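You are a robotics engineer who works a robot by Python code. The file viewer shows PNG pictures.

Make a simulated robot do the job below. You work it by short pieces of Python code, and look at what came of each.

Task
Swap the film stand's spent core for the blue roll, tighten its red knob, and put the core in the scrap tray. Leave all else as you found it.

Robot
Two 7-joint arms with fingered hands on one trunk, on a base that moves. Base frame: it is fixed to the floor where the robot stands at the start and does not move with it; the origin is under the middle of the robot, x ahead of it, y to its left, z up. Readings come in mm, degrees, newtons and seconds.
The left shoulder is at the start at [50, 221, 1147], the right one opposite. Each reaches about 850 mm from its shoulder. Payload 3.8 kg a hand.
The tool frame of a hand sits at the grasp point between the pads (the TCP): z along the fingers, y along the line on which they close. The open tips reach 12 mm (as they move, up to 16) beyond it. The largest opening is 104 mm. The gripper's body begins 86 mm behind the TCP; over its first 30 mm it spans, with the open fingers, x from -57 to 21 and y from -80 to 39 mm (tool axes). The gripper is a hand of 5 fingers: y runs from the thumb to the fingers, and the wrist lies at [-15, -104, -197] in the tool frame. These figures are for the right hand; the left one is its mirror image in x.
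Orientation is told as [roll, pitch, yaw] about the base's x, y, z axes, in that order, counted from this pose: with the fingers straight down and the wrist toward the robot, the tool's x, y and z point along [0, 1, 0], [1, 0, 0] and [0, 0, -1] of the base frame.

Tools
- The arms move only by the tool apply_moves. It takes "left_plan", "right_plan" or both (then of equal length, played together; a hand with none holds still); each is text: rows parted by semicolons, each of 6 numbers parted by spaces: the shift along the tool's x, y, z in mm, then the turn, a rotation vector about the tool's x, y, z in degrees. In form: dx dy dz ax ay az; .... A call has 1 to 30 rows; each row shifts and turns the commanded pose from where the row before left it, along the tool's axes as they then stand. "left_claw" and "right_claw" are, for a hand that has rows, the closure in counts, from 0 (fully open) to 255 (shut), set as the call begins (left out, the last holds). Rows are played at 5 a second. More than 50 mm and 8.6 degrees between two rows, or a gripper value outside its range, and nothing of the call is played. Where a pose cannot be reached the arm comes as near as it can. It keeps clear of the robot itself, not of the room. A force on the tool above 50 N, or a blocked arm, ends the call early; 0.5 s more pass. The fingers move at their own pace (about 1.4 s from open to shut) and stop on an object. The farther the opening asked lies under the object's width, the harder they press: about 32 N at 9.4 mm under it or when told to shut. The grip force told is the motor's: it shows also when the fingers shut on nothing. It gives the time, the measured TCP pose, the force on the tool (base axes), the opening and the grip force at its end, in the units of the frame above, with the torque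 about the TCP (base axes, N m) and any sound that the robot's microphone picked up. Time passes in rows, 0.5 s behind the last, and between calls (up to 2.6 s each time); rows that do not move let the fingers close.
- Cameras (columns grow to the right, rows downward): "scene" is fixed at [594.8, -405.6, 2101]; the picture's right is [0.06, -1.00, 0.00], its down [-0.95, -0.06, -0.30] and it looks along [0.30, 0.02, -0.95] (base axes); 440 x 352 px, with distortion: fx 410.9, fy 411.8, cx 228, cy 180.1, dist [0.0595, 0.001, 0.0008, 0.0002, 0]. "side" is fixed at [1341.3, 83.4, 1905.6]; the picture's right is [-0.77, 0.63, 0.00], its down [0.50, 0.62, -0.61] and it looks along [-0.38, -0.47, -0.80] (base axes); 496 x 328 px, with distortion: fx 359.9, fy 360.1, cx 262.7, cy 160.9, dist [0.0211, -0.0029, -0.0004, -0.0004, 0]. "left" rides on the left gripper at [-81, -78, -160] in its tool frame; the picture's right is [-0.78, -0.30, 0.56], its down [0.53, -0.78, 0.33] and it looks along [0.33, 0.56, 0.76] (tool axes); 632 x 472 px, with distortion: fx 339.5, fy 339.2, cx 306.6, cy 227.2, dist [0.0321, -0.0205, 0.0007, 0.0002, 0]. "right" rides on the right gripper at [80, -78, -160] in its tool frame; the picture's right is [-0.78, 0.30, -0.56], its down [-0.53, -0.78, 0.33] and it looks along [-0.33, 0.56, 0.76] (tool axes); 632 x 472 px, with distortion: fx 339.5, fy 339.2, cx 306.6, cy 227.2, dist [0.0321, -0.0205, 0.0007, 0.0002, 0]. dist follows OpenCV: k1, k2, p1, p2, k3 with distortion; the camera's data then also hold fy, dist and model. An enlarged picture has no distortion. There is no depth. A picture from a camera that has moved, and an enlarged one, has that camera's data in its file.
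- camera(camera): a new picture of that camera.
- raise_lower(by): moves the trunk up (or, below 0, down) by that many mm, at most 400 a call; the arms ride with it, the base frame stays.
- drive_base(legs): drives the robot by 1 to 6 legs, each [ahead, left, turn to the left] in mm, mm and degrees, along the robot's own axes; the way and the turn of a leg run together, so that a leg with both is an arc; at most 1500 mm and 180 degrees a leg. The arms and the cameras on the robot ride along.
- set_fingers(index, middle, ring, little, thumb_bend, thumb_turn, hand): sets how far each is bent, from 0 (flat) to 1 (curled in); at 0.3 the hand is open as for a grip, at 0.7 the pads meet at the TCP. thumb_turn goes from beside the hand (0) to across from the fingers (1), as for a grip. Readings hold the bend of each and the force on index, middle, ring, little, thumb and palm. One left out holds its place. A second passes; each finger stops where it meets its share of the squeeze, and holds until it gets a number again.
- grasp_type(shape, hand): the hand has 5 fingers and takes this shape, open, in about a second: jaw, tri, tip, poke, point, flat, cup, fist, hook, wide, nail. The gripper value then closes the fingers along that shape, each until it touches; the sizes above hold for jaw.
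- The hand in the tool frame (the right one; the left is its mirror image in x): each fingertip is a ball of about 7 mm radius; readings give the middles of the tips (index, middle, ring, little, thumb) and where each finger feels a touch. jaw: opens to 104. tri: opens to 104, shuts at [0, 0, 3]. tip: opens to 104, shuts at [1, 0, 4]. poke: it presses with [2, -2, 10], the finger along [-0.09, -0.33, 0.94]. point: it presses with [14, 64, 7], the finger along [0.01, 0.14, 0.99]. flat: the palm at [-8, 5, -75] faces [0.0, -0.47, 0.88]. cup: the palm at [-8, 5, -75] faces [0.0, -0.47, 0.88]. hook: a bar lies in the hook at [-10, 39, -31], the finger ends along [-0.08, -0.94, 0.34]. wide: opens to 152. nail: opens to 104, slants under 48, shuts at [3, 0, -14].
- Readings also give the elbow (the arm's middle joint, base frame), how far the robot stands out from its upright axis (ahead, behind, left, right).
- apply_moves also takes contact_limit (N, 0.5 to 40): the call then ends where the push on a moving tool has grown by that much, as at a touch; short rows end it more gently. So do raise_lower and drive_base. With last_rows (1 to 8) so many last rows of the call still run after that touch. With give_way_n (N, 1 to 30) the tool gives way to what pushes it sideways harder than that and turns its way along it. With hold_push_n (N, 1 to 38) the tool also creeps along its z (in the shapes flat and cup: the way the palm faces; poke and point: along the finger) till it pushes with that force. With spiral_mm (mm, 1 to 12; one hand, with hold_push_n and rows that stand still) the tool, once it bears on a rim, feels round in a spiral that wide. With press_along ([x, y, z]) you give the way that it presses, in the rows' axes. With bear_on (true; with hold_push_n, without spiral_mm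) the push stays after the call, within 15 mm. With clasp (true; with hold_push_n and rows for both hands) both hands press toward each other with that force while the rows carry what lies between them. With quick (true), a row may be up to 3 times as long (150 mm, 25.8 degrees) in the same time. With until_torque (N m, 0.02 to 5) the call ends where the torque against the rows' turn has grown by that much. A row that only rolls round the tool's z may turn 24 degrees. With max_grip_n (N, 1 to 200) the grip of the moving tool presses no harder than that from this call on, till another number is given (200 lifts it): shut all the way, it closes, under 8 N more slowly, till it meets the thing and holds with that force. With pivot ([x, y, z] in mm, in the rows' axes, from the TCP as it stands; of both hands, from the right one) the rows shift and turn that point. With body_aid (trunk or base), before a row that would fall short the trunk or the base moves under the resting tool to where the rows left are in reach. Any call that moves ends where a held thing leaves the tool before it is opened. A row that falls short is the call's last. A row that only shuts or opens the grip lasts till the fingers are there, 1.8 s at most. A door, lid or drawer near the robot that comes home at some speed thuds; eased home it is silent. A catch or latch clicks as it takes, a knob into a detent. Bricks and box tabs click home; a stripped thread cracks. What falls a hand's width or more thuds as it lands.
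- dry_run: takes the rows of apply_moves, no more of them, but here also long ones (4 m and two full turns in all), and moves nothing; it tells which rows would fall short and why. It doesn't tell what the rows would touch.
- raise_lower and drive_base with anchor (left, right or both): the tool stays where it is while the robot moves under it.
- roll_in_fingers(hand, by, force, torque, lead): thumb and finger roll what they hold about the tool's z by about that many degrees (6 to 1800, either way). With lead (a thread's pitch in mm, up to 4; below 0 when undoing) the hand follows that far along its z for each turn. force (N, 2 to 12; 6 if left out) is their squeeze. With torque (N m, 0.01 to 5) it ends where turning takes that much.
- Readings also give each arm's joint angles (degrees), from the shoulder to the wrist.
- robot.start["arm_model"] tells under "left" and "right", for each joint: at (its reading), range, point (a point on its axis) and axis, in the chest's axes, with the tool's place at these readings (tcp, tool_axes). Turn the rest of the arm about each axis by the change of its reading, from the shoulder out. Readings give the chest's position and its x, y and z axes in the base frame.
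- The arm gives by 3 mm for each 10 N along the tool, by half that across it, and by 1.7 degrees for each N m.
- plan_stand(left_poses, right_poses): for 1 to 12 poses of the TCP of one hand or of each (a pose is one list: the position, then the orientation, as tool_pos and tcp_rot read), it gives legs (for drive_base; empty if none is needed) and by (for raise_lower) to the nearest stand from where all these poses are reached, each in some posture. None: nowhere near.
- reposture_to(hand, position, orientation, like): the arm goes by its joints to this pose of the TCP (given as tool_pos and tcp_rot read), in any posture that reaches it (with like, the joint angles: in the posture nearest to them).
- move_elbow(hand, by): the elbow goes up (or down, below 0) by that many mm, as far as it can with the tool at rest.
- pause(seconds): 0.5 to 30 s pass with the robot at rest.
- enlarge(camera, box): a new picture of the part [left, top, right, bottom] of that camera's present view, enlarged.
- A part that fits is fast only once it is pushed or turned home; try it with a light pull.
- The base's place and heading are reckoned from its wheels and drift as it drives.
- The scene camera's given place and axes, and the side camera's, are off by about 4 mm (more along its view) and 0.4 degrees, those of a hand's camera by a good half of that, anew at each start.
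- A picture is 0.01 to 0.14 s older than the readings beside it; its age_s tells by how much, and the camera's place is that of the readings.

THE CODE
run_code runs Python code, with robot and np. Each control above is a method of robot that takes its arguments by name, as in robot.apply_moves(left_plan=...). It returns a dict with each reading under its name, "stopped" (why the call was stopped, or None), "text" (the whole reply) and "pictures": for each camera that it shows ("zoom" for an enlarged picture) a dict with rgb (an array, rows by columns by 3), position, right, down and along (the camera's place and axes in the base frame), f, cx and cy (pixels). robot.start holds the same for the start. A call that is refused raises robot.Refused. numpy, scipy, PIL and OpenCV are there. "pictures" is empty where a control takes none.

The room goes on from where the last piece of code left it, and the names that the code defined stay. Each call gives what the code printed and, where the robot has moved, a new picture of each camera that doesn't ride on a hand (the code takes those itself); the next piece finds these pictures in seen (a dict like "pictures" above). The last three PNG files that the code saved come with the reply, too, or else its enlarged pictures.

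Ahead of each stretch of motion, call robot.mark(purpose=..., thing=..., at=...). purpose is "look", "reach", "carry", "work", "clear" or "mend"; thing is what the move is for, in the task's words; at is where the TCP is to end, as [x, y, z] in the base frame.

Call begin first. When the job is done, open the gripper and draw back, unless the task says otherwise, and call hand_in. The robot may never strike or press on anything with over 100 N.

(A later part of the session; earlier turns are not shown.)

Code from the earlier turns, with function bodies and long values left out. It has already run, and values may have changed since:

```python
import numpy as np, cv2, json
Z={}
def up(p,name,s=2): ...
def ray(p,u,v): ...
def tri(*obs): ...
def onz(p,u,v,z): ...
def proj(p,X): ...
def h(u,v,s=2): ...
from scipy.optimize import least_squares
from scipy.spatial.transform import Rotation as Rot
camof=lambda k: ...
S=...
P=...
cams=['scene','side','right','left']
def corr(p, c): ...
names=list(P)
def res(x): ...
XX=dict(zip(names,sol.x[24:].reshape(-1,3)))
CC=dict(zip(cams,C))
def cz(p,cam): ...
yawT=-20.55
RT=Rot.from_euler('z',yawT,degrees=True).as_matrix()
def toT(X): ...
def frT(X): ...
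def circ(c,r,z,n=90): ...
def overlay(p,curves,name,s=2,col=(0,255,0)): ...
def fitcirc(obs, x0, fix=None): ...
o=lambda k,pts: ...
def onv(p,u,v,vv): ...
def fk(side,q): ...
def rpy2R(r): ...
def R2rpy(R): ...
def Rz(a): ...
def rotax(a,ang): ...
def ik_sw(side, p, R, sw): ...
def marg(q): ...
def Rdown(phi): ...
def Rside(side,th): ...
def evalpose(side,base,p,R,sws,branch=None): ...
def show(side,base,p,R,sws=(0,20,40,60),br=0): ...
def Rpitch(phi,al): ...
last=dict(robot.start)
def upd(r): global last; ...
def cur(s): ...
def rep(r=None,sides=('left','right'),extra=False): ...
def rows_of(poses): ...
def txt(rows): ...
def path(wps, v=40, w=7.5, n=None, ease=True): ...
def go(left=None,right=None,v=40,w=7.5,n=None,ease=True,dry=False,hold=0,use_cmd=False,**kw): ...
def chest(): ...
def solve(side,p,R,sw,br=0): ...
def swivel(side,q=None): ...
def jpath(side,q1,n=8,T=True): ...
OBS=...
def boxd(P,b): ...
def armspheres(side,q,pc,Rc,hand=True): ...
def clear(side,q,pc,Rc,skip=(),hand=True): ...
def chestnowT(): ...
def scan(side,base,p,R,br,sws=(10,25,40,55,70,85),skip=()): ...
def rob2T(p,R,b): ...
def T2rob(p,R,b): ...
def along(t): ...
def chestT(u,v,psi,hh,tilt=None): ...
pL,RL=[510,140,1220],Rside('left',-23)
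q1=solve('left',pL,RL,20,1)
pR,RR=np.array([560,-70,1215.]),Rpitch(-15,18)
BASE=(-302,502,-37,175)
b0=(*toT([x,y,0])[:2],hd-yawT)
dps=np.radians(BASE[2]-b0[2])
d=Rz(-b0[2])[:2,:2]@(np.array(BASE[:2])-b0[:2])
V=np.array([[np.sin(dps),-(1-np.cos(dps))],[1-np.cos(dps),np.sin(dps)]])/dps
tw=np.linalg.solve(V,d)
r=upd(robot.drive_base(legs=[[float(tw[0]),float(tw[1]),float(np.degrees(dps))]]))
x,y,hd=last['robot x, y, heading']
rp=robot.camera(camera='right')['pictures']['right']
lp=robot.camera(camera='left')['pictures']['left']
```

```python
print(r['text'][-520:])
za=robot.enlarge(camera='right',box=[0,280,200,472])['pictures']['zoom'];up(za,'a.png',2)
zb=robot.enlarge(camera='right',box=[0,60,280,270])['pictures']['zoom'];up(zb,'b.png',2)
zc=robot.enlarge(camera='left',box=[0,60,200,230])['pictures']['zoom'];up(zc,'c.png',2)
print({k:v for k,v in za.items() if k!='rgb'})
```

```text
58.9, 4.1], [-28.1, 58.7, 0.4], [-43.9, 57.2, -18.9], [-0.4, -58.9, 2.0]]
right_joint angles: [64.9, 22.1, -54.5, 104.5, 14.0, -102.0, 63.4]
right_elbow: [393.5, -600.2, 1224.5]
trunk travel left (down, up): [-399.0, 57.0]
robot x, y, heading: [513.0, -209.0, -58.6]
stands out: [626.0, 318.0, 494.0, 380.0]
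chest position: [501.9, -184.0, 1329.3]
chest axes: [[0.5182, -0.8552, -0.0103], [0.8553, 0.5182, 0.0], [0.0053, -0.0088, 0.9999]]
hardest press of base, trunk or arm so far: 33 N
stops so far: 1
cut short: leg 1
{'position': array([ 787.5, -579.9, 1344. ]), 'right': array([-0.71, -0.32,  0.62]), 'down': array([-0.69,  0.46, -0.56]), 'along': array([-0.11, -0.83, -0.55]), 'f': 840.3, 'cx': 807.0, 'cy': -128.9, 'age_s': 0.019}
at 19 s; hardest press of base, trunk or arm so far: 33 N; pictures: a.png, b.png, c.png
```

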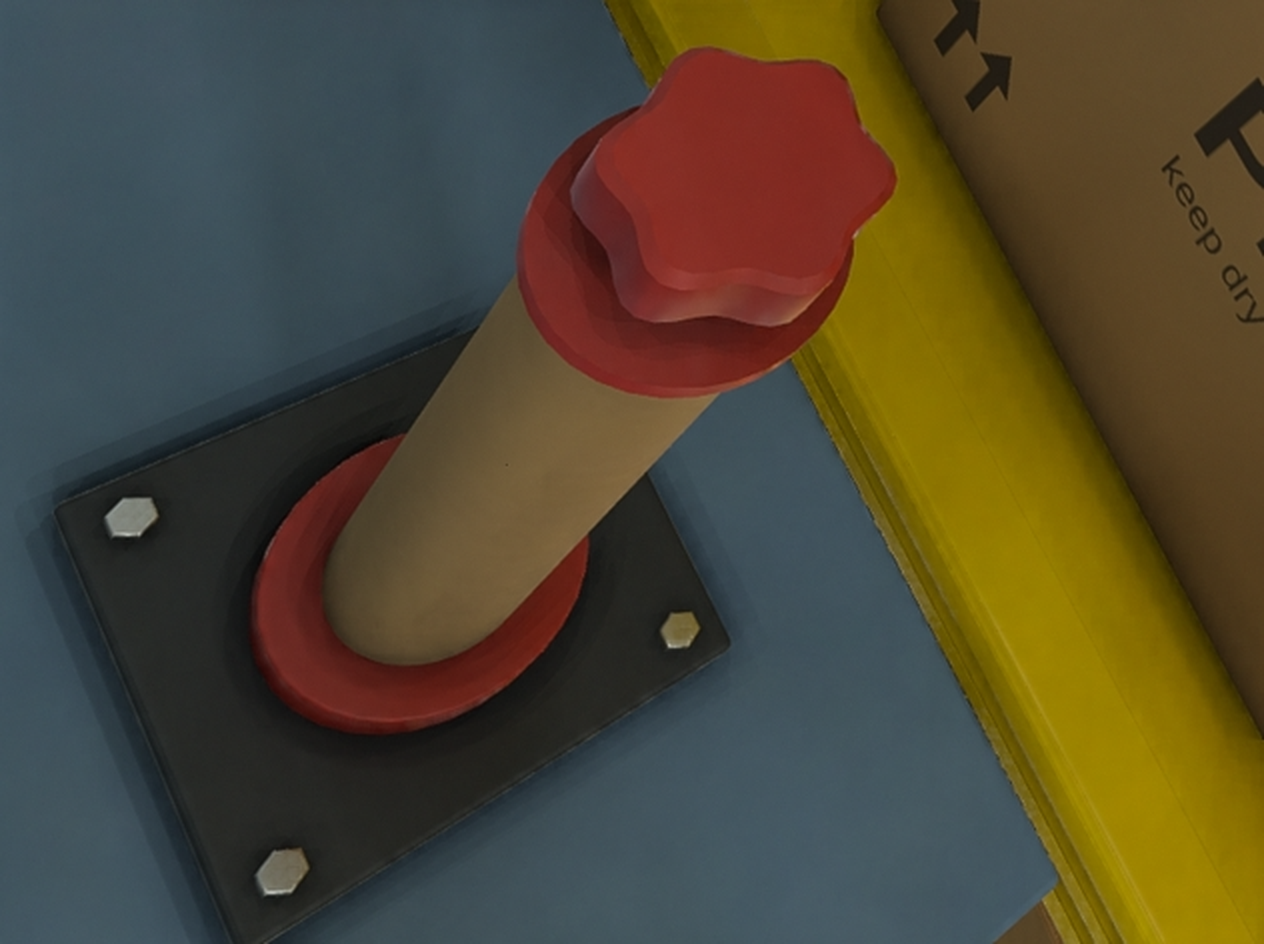

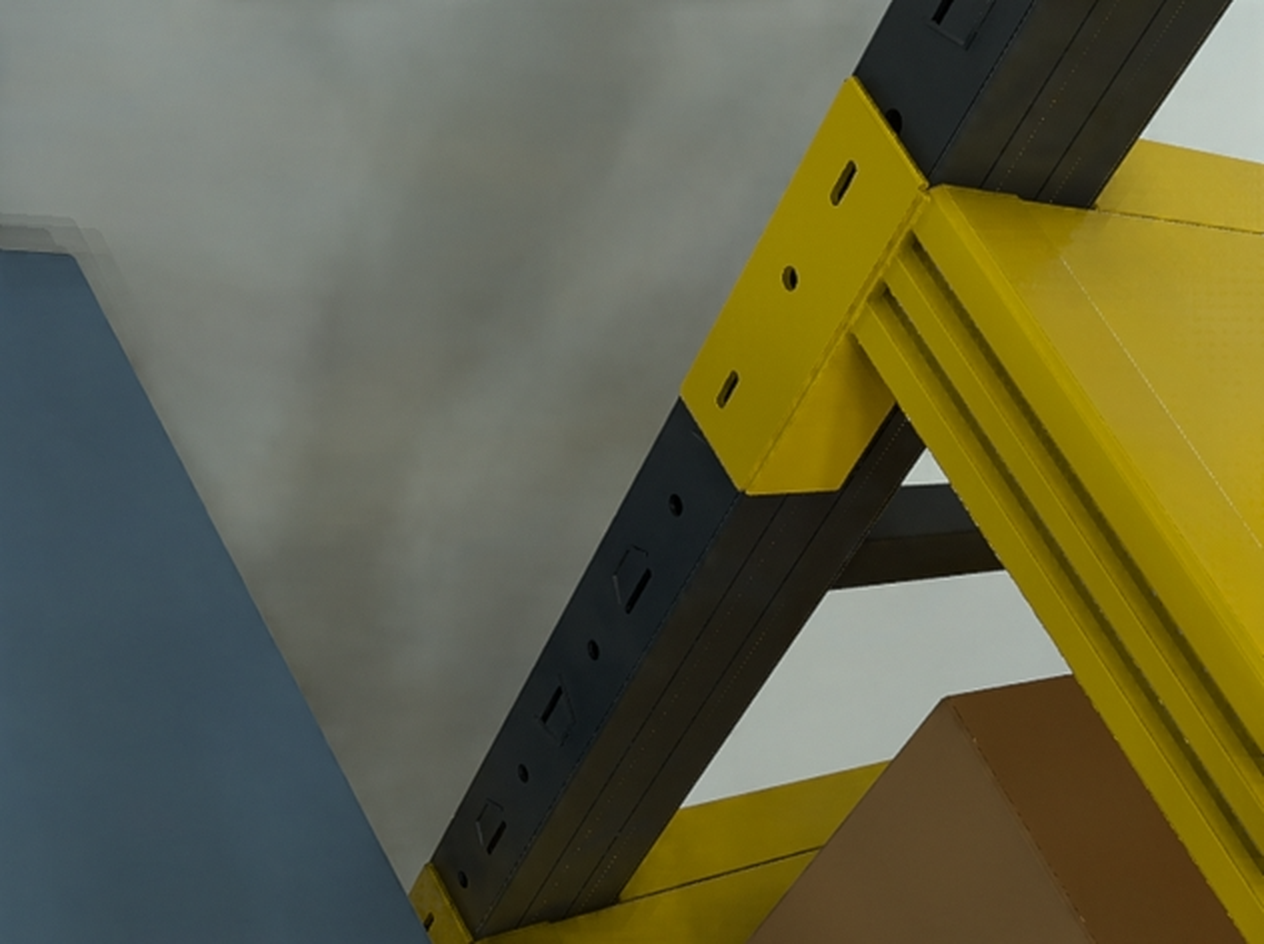

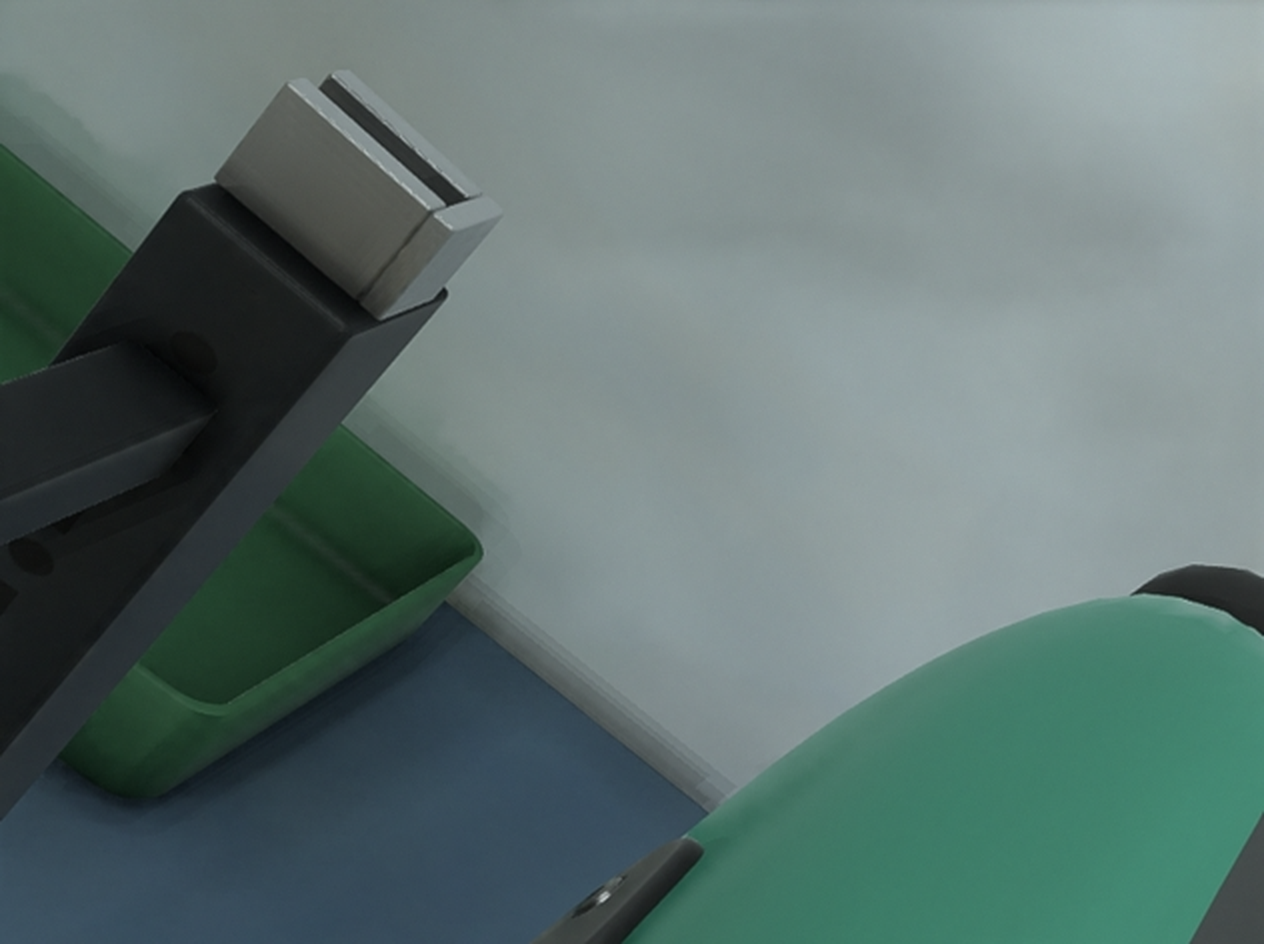

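```python
HC={}
for s in ['left','right']:
    R_=rpy2R(robot.start[s+'_tcp_rot']);HC[s]=np.r_[R_.T@CC[s][:3],R_.T@CC[s][3:]]
def hc(p,s,R=None,c=None):
    R=cur(s)[1] if R is None else R;c=HC[s] if c is None else c
    return corr(p,np.r_[R@c[:3],R@c[3:]])
cB=np.array([513.,-209,0])
def w2o(X,d=None):
    d=DR if d is None else d
    return (np.atleast_2d(X)-cB)@Rz(d[3]).T+cB+d[:3]
def o2w(X,d=None):
    d=DR if d is None else d
    return (np.atleast_2d(X)-cB-d[:3])@Rz(d[3])+cB
b4=XX['b1']+XX['b3']-XX['b2']
obsR=[(za,(131,516),XX['b1']),(za,(282,871),XX['b2']),(za,(680,629),XX['b3']),(za,(748,165),XX['knob']),
      (zb,(851,76),np.array([962.2,-936.7,1144.7])),(zb,(746,492),np.array([926.5,-925.4,1026.6])),(zb,(75,256),np.array([1227.7,-1000.3,807]))]
def f(x,use):
    r=[]
    for i,(p,uv,X) in enumerate(obsR):
        q=hc(p,'right',c=HC['right']*use);Xo=w2o(X,x)[0]
        r+=list((proj(q,Xo)[0]-h(*uv))*np.linalg.norm(Xo-q['position'])/q['f']/(0.5 if i<4 else 1.5))
    return np.r_[r,x[2]/2]
for use in [0,1]:
    s_=least_squares(f,np.zeros(4),args=(use,));print(s_.x,s_.fun.round(1),w2o(XX['knob'],s_.x))
DR=s_.x
def tips(s):
    p,R=cur(s);return np.array(last[s+'_fingertips'])@R.T+p
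z_sc=robot.enlarge(camera='scene',box=[250,130,330,194])['pictures']['zoom']
z_sd=robot.enlarge(camera='side',box=[205,0,305,125])['pictures']['zoom']
z_sc2=robot.enlarge(camera='scene',box=[360,215,433,273])['pictures']['zoom']
T_=[o2w(tips('left')),o2w(tips('right'))]
overlay(cz(z_sc,'scene'),T_,'a.png');overlay(cz(z_sd,'side'),T_,'b.png',3);overlay(cz(z_sc2,'scene'),T_,'c.png')
```

```text
[ 3.43  4.07 -2.1  -0.51] [ 0.  -0.1 -0.4 -0.5 -1.4  0.4  2.2  0.5  0.3  0.4 -0.2  0.7 -0.4 -1.5 -1.1] [[ 811.49 -733.63 1059.98]]
[ 4.42  2.33 -2.04 -0.5 ] [ 0.2 -0.2 -0.3 -0.5 -1.   0.3  1.3  1.   0.1 -0.1 -0.2  0.5 -0.  -2.  -1. ] [[ 812.64 -735.29 1060.05]]
at 19 s; hardest press of base, trunk or arm so far: 33 N; pictures: a.png, b.png, c.png
```

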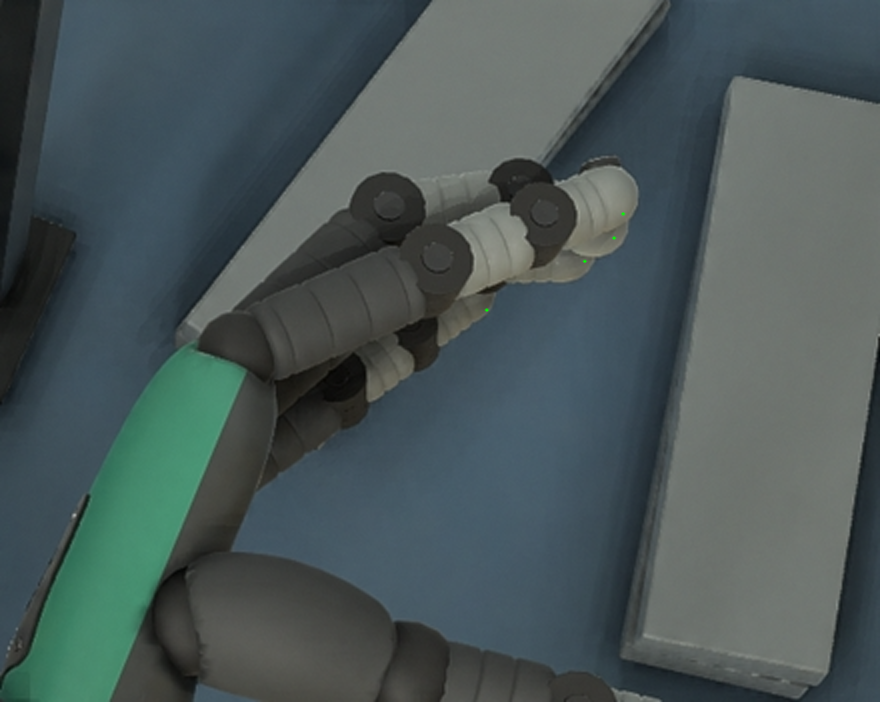

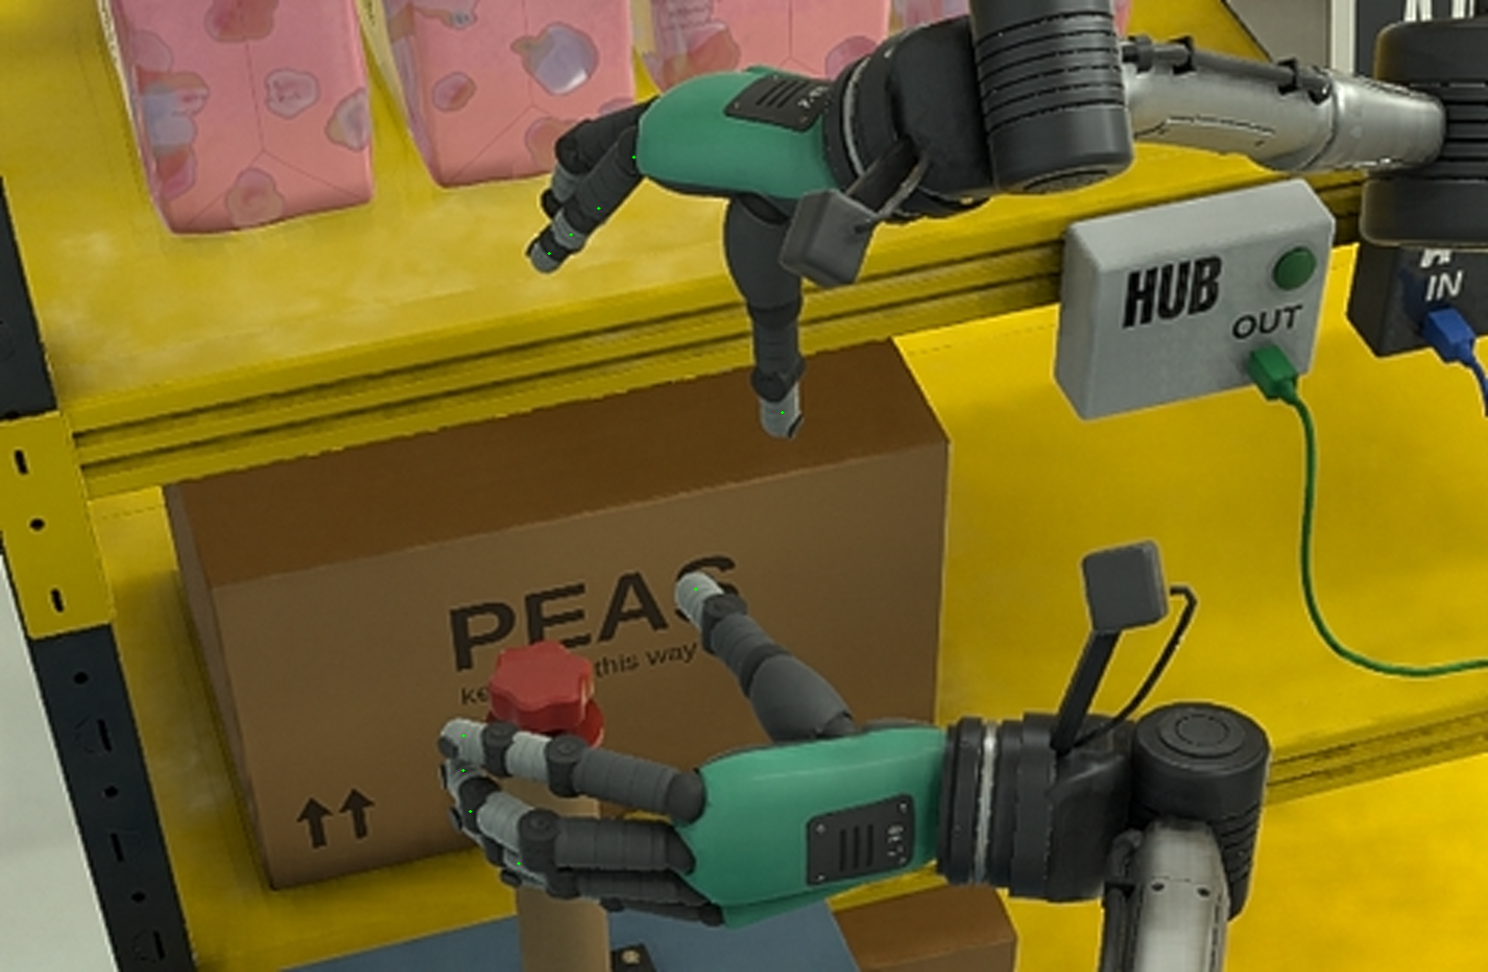

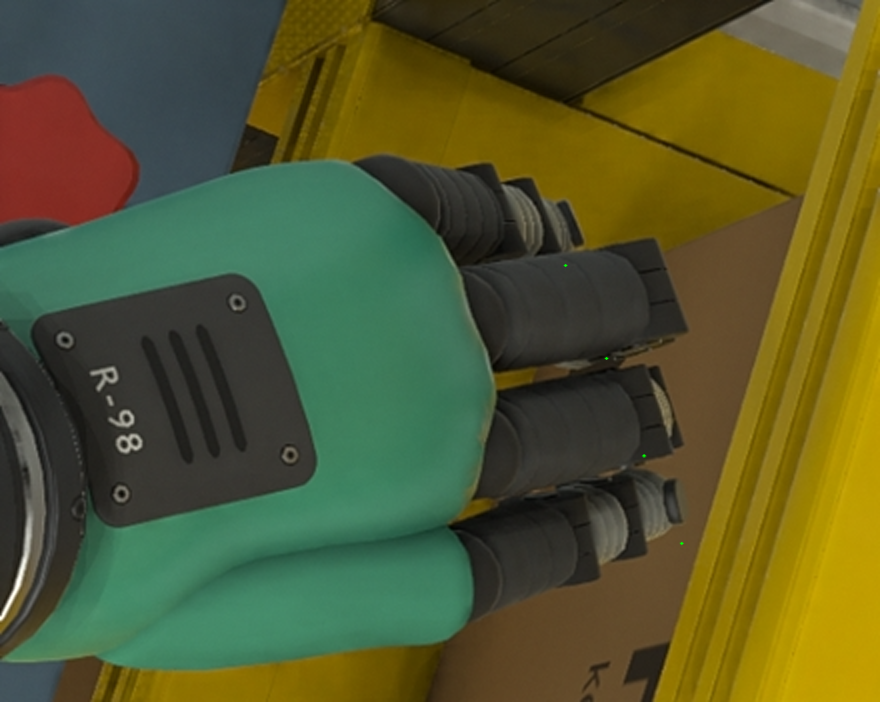

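```python
zr=robot.enlarge(camera='right',box=[215,170,425,445])['pictures']['zoom']
zl=robot.enlarge(camera='left',box=[200,170,410,445])['pictures']['zoom']
def balls(p,s,rad=7):
    out=[]
    for c in tips(s):
        d=c-p['position'];d/=np.linalg.norm(d);a=np.cross(d,[0,0,1.]);a/=np.linalg.norm(a);b=np.cross(d,a)
        t=np.linspace(0,2*np.pi,30);out.append(np.r_[[c],c+rad*(np.outer(np.cos(t),a)+np.outer(np.sin(t),b))])
    return out
overlay(hc(zr,'right'),balls(zr,'right'),'a.png');overlay(hc(zl,'left'),balls(zl,'left'),'b.png')
K=w2o(XX['knob'])[0];print(K,HC)
q=hc(za,'right')
pts=[(705,47),(840,66),(897,180),(808,291),(659,287),(593,165)]
L_=np.array([onz(q,*h(u,v),K[2]-2) for u,v in pts]);c_=L_.mean(0);print(c_)
for X in L_-c_: print(np.hypot(X[0],X[1]).round(1),np.degrees(np.arctan2(X[1],X[0])).round(1))
def star(c,z,a0,r0=22.2,r1=1.9):
    t=np.linspace(0,2*np.pi,120);rr=r0+r1*np.cos(6*(t-np.radians(a0)));return np.stack([c[0]+rr*np.cos(t),c[1]+rr*np.sin(t),np.full(120,z)],1)
overlay(q,[star(K,K[2]-2,-20),star(K,K[2]-18,-20),circ(K,26.8,K[2]-30),circ(K,21.8,827),circ(K,33,827)],'c.png')
```

```text
[ 812.64 -735.29 1060.05] {'left': array([ 0.04, -0.44,  0.04,  0.04, -0.01, -0.  ]), 'right': array([-0.08,  3.01,  0.88,  0.13,  0.08, -0.01])}
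[ 812.23 -736.53 1058.  ]
23.6 -26.1
24.4 -81.6
23.5 -140.1
22.7 155.4
24.1 98.7
24.0 42.9
at 19 s; hardest press of base, trunk or arm so far: 33 N; pictures: a.png, b.png, c.png
```

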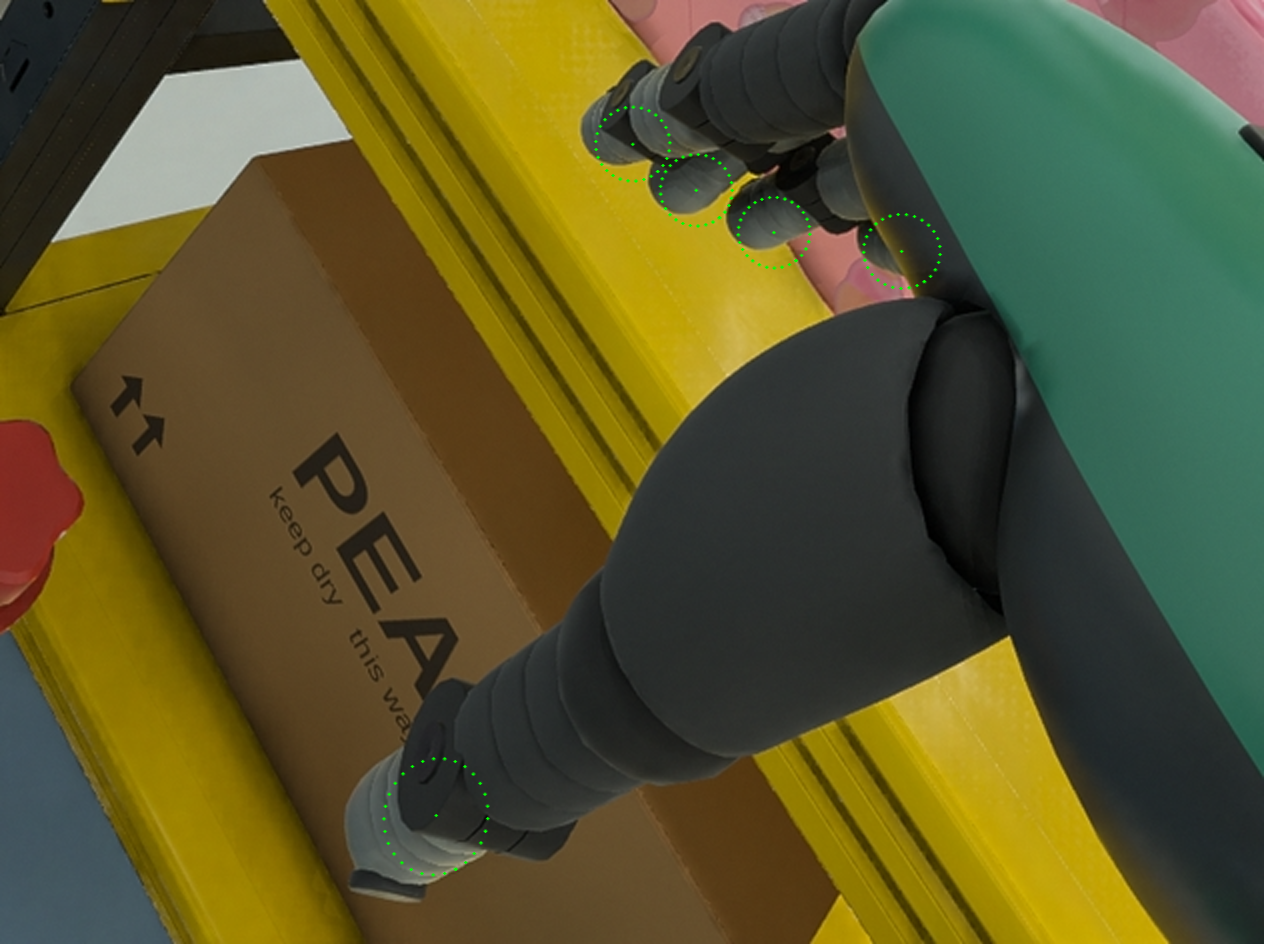

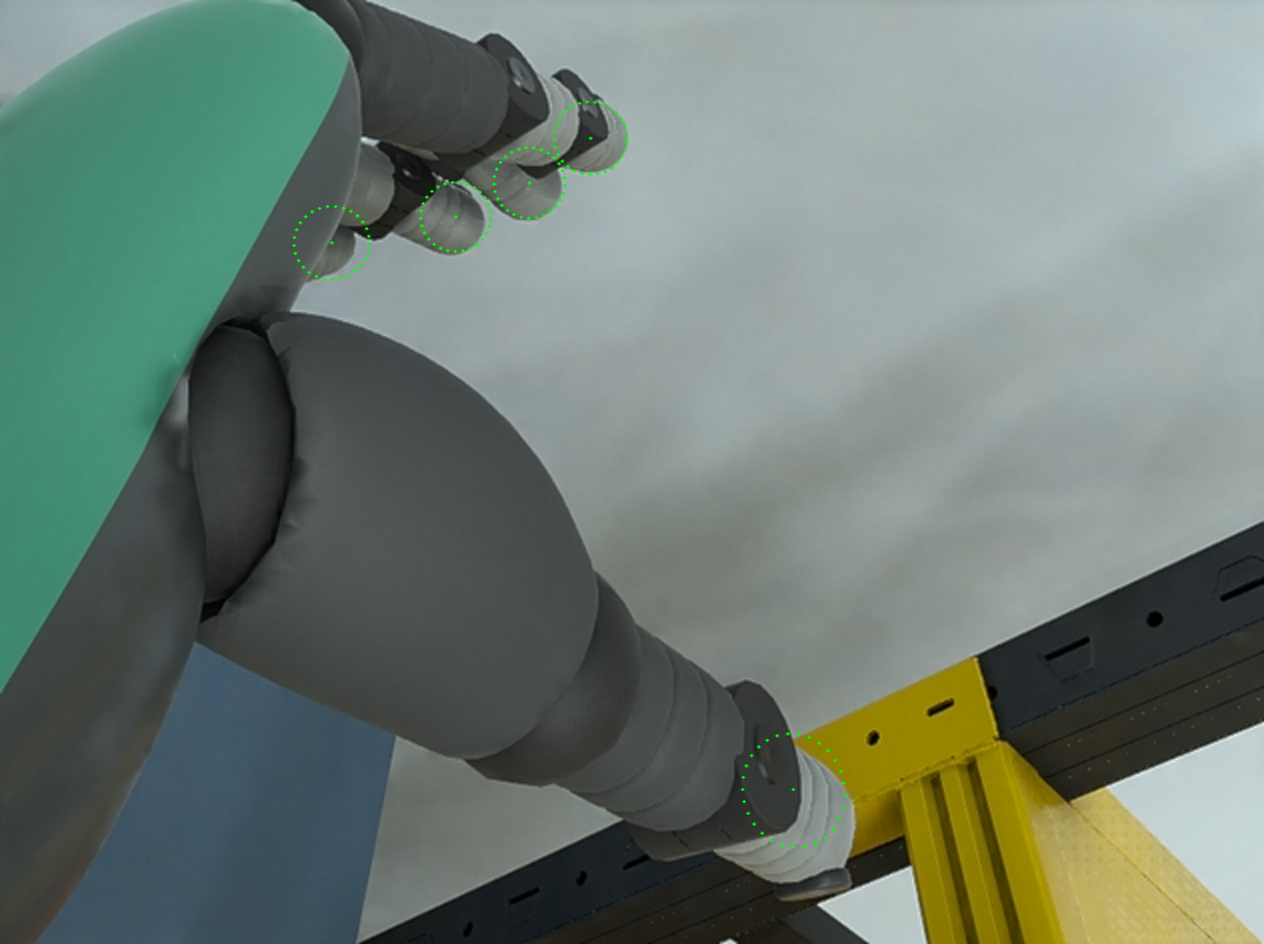

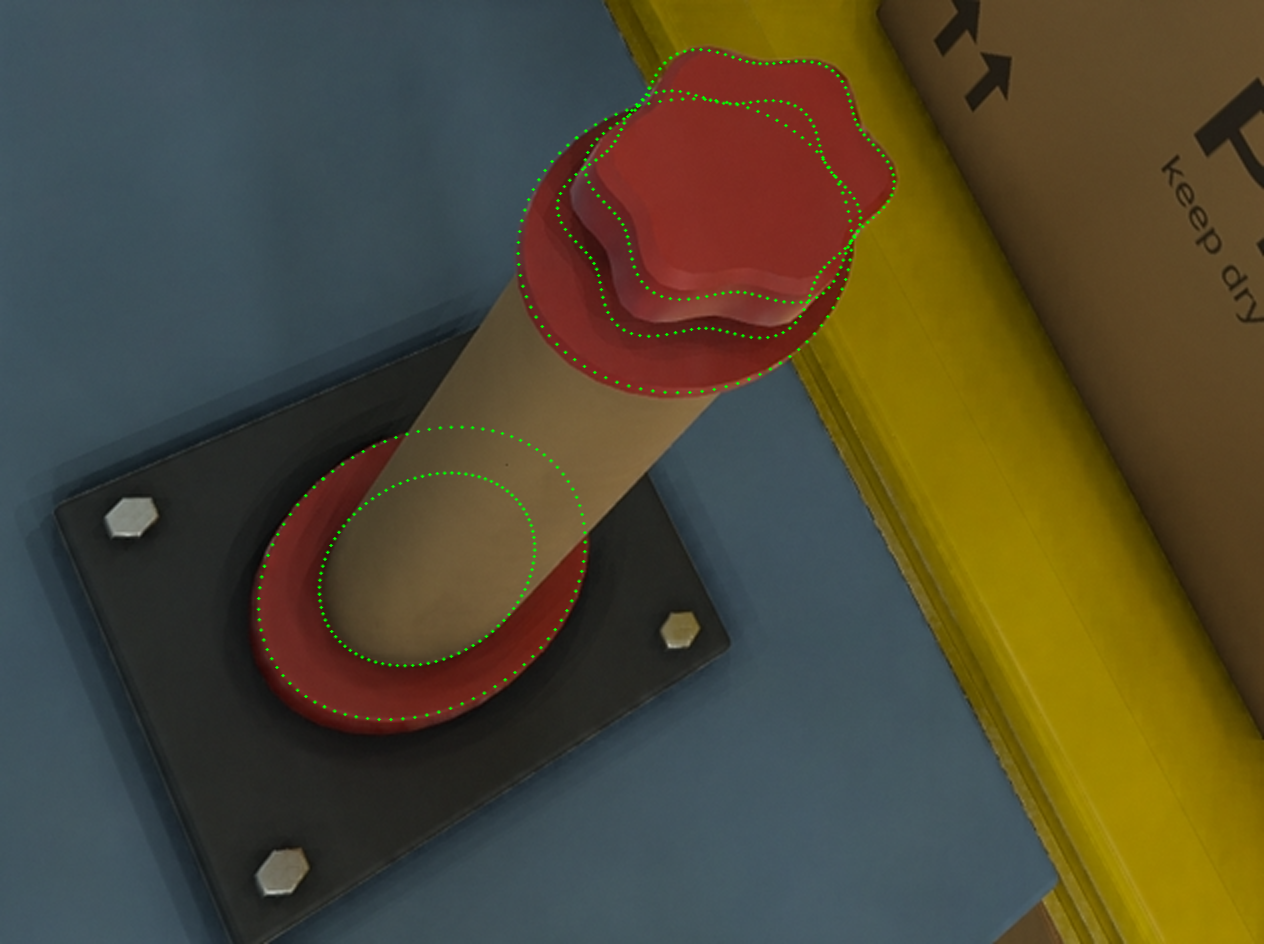

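```python
R1={s:cur(s)[1] for s in ['left','right']};R00={s:rpy2R(robot.start[s+'_tcp_rot']) for s in ['left','right']}
TP={s:tips(s) for s in ['left','right']}
# (pic, cam, toolR or None, uv, point name or odo point, sigma mm)
OB=[]
for n in names:
    for k,u,v in P[n]:
        c=camof(k);OB.append((Z[k],c,R00.get(c),h(u,v,S[k]),n,0.5,0))
OB+=[(Z['sc_rack'],'scene',None,h(1303,45,3),'rk1',1.5,0),(Z['sd_rack'],'side',None,h(120,250,3),'rk1',2,0),(Z['sc_rack'],'scene',None,h(1166,190,3),'rk2',1.5,0),(Z['sd_rack'],'side',None,h(200,362,3),'rk2',2,0)]
for p,uv,n,sg in [(za,(131,516),'b1',.4),(za,(282,871),'b2',.4),(za,(680,629),'b3',.4),(za,(748,165),'knob',.5),(zb,(851,76),'rk1',1),(zb,(746,492),'rk2',1)]:
    OB.append((p,'right',R1['right'],h(*uv),n,sg,1))
for p,s,uvs in [(zr,'right',[(618,126),(686,178),(763,212)]),(zl,'left',[(589,138),(526,183),(450,217)])]:
    for i,uv in enumerate(uvs): OB.append((p,s,R1[s],h(*uv),TP[s][i],1.0,1))
OB+=[(z_sc,'scene',None,h(607,197),TP['left'][0],1,1),(z_sc,'scene',None,h(596,226),TP['left'][1],1.5,1),
     (z_sd,'side',None,h(461,738,3),TP['left'][0],1,1),(z_sd,'side',None,h(695,591,3),TP['left'][4],1.5,1),
     (z_sd,'side',None,h(544,256,3),TP['right'][0],1,1),(z_sd,'side',None,h(781,416,3),TP['right'][4],1.5,1)]
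names2=names+['rk1','rk2'];X0=np.array([XX[n] for n in names]+[[962.2,-936.7,1144.7],[926.5,-925.4,1026.6]])
def res2(x):
    C=x[:24].reshape(4,6);d=x[24:28];X=x[28:].reshape(-1,3);r=[]
    for p,c,Rt,uv,n,sg,late in OB:
        cc=C[cams.index(c)]
        if Rt is None:
            q=corr(p,cc);Xp=X[names2.index(n)] if isinstance(n,str) else o2w(n,d)[0]
        else:
            q=corr(p,np.r_[Rt@cc[:3],Rt@cc[3:]]);Xp=n
            if isinstance(n,str):
                Xp=X[names2.index(n)]
                if late: Xp=w2o(Xp,d)[0]
        r+=list((proj(q,Xp)[0]-np.array(uv))*np.linalg.norm(Xp-q['position'])/q['f']/sg)
    for j,(sp,sr) in enumerate([(4,.3),(4,.3),(2,.2),(2,.2)]): r+=list(C[j,:3]/sp)+list(C[j,3:]/sr)
    zs=[X[names2.index(n),2] for n in names if n[0] in 'ABC'];r+=list((np.array(zs)-np.mean(zs))/0.5)
    cb=(X[names2.index('b1')]+X[names2.index('b3')])/2;r+=list((cb-X[names2.index('knob')])[:2]/0.5);r.append(d[2]/0.7)
    return np.array(r)
sol=least_squares(res2,np.r_[np.zeros(24),DR,X0.ravel()],loss='soft_l1')
C=sol.x[:24].reshape(4,6);DR=sol.x[24:28];XX=dict(zip(names2,sol.x[28:].reshape(-1,3)))
print(C,DR,np.sqrt(np.mean(sol.fun**2)));print(sol.fun[2*(len(OB)-18):2*len(OB)].round(1))
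CC['scene'],CC['side']=C[0],C[1];HC['right'],HC['left']=C[2],C[3]
for n in ['knob','roll','b1','Pnr','Afl']: print(n,XX[n],w2o(XX[n]))
K=w2o(XX['knob'])[0];ROLL=w2o(XX['roll'])[0]
```

```text
[[-1.9  -4.39  8.06  0.04 -0.19 -0.2 ]
 [ 0.27 -1.06 -0.47  0.26  0.26 -0.04]
 [-4.91  3.78  2.98  0.14  0.22 -0.05]
 [-0.35 -0.45  0.14  0.14 -0.1   0.09]] [-0.27  4.48 -0.51 -0.56] 0.6671987650807006
[ 0.1 -0.2 -0.2 -0.2 -0.2  0.2  0.7  0.   0.2 -0.1  0.1  0.1  0.5  0.7 -0.1 -0.2  0.3  1.6 -0.7  0.1 -0.4  0.1  0.1  0.1  1.1  0.6  1.1 -0.3 -0.1
  0.4 -0.5  0.3  1.   0.1 -0.4 -0.2]
knob [ 815.14 -739.56 1058.5 ] [[ 809.68 -738.01 1057.99]]
roll [ 829.67 -430.2  1002.12] [[ 827.23 -428.81 1001.62]]
b1 [ 871.29 -713.89  814.57] [[ 866.07 -712.88  814.06]]
Pnr [ 919.64 -389.46 1102.32] [[ 917.58 -388.94 1101.81]]
Afl [1231.46 -610.9   830.82] [[1227.23 -613.42  830.31]]
at 19 s; hardest press of base, trunk or arm so far: 33 N; pictures: none, as the robot has not moved
```

```python
O=np.array([632.,-780,0])  # table origin after the refit
def o2T(X): return RT.T@(o2w(X)[0]-O)
def T2o(X): return w2o(frT(X))[0]
RoT=Rz(DR[3])@RT; yawO=yawT+DR[3]
for k in OBS:
    if k in ('table','frameR','frameRtop','frameL','frameLtop','sign','roll','stand','plA','plB','plC'): OBS[k][1][2]-=3
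def chestnowT():
    pc,Rc=chest();return o2T(pc),RoT.T@Rc
def check(side,wps,sws,br,skip=(),start=None,dh=0,v=40):
    ps=path([start or cur(side)]+wps,v);pc,Rc=chest();pT,RT_=chestnowT()
    for w in sws:
        worst=(999,'',0);mm=999;q4=999
        for i,(p,R) in enumerate(ps):
            r=ik_sw(side,Rc.T@(p-pc-[0,0,dh]),Rc.T@R,w)
            if r is None: worst=(-1,'OUT OF REACH',i);break
            q=r[0][br];c=clear(side,q,pT+[0,0,dh],RT_,skip);mm=min(mm,marg(q));q4=min(q4,q[3])
            if c[0]<worst[0]: worst=(*c,i)
        print(' ',side,'sw',w,'clear',worst,'of',len(ps)-1,'margin',round(mm),'q4min',round(q4),'end q',q.round(0))
print(o2T(K),o2T(ROLL),yawO)
RLc=Rside('left',-60+yawO)
pLpre=np.r_[K[:2],958]-70*RLc[:,2]
wL=[(T2o([120,225,1110]),Rside('left',-60+yawO)),(pLpre,RLc)]
wR=[(K+[-14,3,80],Rpitch(-55,5)),(K+[0,0,32],Rdown(-50.5))]
check('left',wL,(20,40,60,80,88),1);check('right',wR,(20,40,60),0,skip=('stand',))
go(left=wL,right=wR,dry=True);
```

```text
[ 157.29  102.16 1058.5 ] [  62.31  396.92 1002.12] -21.109253129151746
  left sw 20 clear (50, 'stand', 10) of 10 margin 15 q4min 68 end q [ 16.   2. -53.  68.  97.  64.  16.]
  left sw 40 clear (50, 'stand', 10) of 10 margin 15 q4min 68 end q [ 26.   8. -70.  68. 113.  74.  19.]
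  left sw 60 clear (36, 'roll', 9) of 10 margin 15 q4min 68 end q [ 38.  10. -88.  68. 129.  83.  24.]
  left sw 80 clear (31, 'roll', 10) of 10 margin 9 q4min 68 end q [  50.    8. -107.   68.  146.   90.   32.]
  left sw 88 clear (32, 'roll', 10) of 10 margin 5 q4min 68 end q [  54.    7. -114.   68.  153.   92.   36.]
  right sw 20 clear (55, 'shelf', 5) of 6 margin 14 q4min 77 end q [ 48.  -1. -28.  77.   9. -85.  21.]
  right sw 40 clear (55, 'shelf', 5) of 6 margin 12 q4min 77 end q [ 56.  10. -44.  77.  24. -82.  32.]
  right sw 60 clear (55, 'shelf', 5) of 6 margin 14 q4min 77 end q [ 66.  18. -62.  77.  38. -76.  42.]
10 rows: every row is in reach
left fingertips at the last pose, as now bent (base frame): [[855.0, -661.0, 965.0], [856.0, -662.0, 948.0], [856.0, -658.0, 931.0], [850.0, -640.0, 916.0], [739.0, -679.0, 959.0]]
right fingertips at the last pose, as now bent (base frame): [[852.0, -777.0, 1088.0], [840.0, -789.0, 1087.0], [826.0, -799.0, 1091.0], [814.0, -807.0, 1110.0], [773.0, -691.0, 1089.0]]
at 19 s; hardest press of base, trunk or arm so far: 33 N; pictures: scene, side
```

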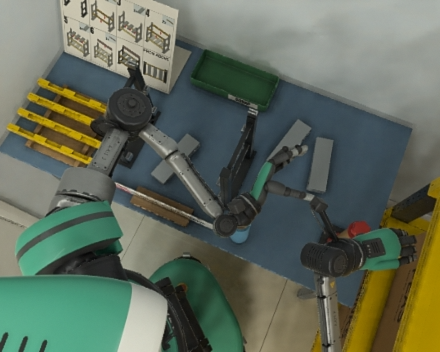

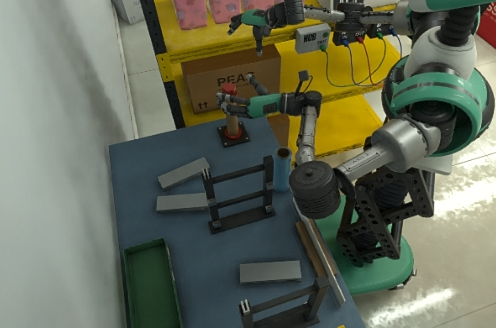

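```python
def armarm(wl,wr,swl=(30,60,85),swr=(20,50),n=12):
    pl=path([cur('left')]+wl,n=n) if wl else [cur('left')]*(n+1);pr=path([cur('right')]+wr,n=n) if wr else [cur('right')]*(n+1)
    pc,Rc=chest();out=[]
    for (a,Ra),(b,Rb) in zip(pl,pr):
        m=999
        for w1 in swl:
            for w2 in swr:
                A,ra=armspheres('left',solve('left',a,Ra,w1,1),pc,Rc);B,rb=armspheres('right',solve('right',b,Rb,w2,0),pc,Rc)
                m=min(m,(np.linalg.norm(A[:,None]-B[None],axis=2)-ra[:,None]-rb[None]).min())
        out.append(round(m))
    return out
RLc=Rside('left',-55+yawO)
pLpre=np.r_[K[:2],958]-70*RLc[:,2]
wL=[(T2o([120,220,1100]),Rside('left',-57+yawO)),(pLpre,RLc)]
check('left',wL,(20,60,88),1);aa=armarm(wL,wR);print(aa)
assert min(aa)>25
robot.mark(purpose='reach',thing='red knob',at=list(K+[0,0,-8]))
r=upd(robot.grasp_type(shape='tri',hand='right'));print(r['right_fingertips'],r['right_width'])
r=go(left=wL,right=wR,v=36,right_claw=70);rep(r);print(last['chest position'],swivel('left'),swivel('right'),r['right_fingertips'])
rp=robot.camera(camera='right')['pictures']['right'];lp=robot.camera(camera='left')['pictures']['left']
def knobmodel(K,a0=-20.5): return [star(K,K[2]-2,a0),star(K,K[2]-15,a0),circ(K,26.8,K[2]-30)]
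def zoomat(cam,X,rad):
    p=robot.camera(camera=cam)['pictures'][cam]
    pp=cz(p,cam) if cam in('scene','side') else p
    Xw=o2w(X)[0] if cam in('scene','side') else np.array(X,float)
    u,v=proj(pp,Xw)[0];s=rad*p['f']/((Xw-pp['position'])@pp['along']);H,W=p['rgb'].shape[:2];a=s*W/H
    box=[max(0,u-a),max(0,v-s),min(W,u+a),min(H,v+s)]
    return robot.enlarge(camera=cam,box=[float(round(b)) for b in box])['pictures']['zoom']
zr2=zoomat('right',K+[0,0,-10],60);zl2=zoomat('left',K+[0,0,-10],50)
overlay(hc(zr2,'right'),knobmodel(K)+balls(zr2,'right'),'a.png');overlay(hc(zl2,'left'),knobmodel(K)+balls(zl2,'right'),'b.png');up(lp,'c.png',1)
R2={s:cur(s)[1] for s in ['left','right']};TP2={s:tips(s) for s in ['left','right']}
```

```text
left sw 20 clear (52, 'stand', 10) of 10 margin 15 q4min 63 end q [ 19.  -1. -56.  63.  99.  71.  16.]
  left sw 60 clear (47, 'roll', 8) of 10 margin 15 q4min 63 end q [ 39.   5. -90.  63. 133.  88.  25.]
  left sw 88 clear (45, 'roll', 10) of 10 margin 5 q4min 63 end q [  54.    2. -115.   63.  158.   96.   36.]
[97, 100, 90, 76, 63, 58, 61, 68, 78, 89, 101, 111, 117]
[[8.9, 58.0, 3.3], [-9.2, 60.0, 4.1], [-25.4, -7.4, -50.2], [-37.0, -9.6, -56.4], [-0.4, -58.9, 2.0]] 101.8
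t 22.3 stopped: None
  left pos [792.3, -669.0, 958.6] rot [-90.1, 0.3, 13.9] F [-0.5, 0.0, 0.2] M [0.03, 0.0, 0.01] w 103.6 g 0.0
     q [37.6, 5.0, -87.8, 63.1, 130.3, 87.7, 24.1] elb [799.5, -257.2, 1095.1] ff [0.0, 0.1, 0.1, 0.0, 0.0, 0.0]
  right pos [809.6, -737.0, 1090.0] rot [0.0, 0.2, -50.5] F [-0.2, -0.3, -0.7] M [0.01, -0.01, 0.02] w 73.6 g 0.0
     q [61.7, 14.9, -54.3, 77.4, 32.2, -78.4, 38.5] elb [423.9, -583.7, 1206.8] ff [0.1, 0.1, 0.0, 0.1, 0.1, 0.0]
  * left joints allow a turn about the tool's z of [230.0, -80.0]
  * right joints allow a turn about the tool's z of [80.0, -80.0]
  * hardest press of base, trunk or arm so far 33 N
  * stops so far 1
[500.9, -183.3, 1329.8] 57 52 [[9.2, 45.8, 3.7], [-8.7, 44.7, 4.2], [-24.8, -6.5, -55.1], [-36.6, -8.2, -62.6], [-0.7, -45.8, 3.4]]
at 22 s; hardest press of base, trunk or arm so far: 33 N; pictures: scene, side, a.png, b.png, c.png
```

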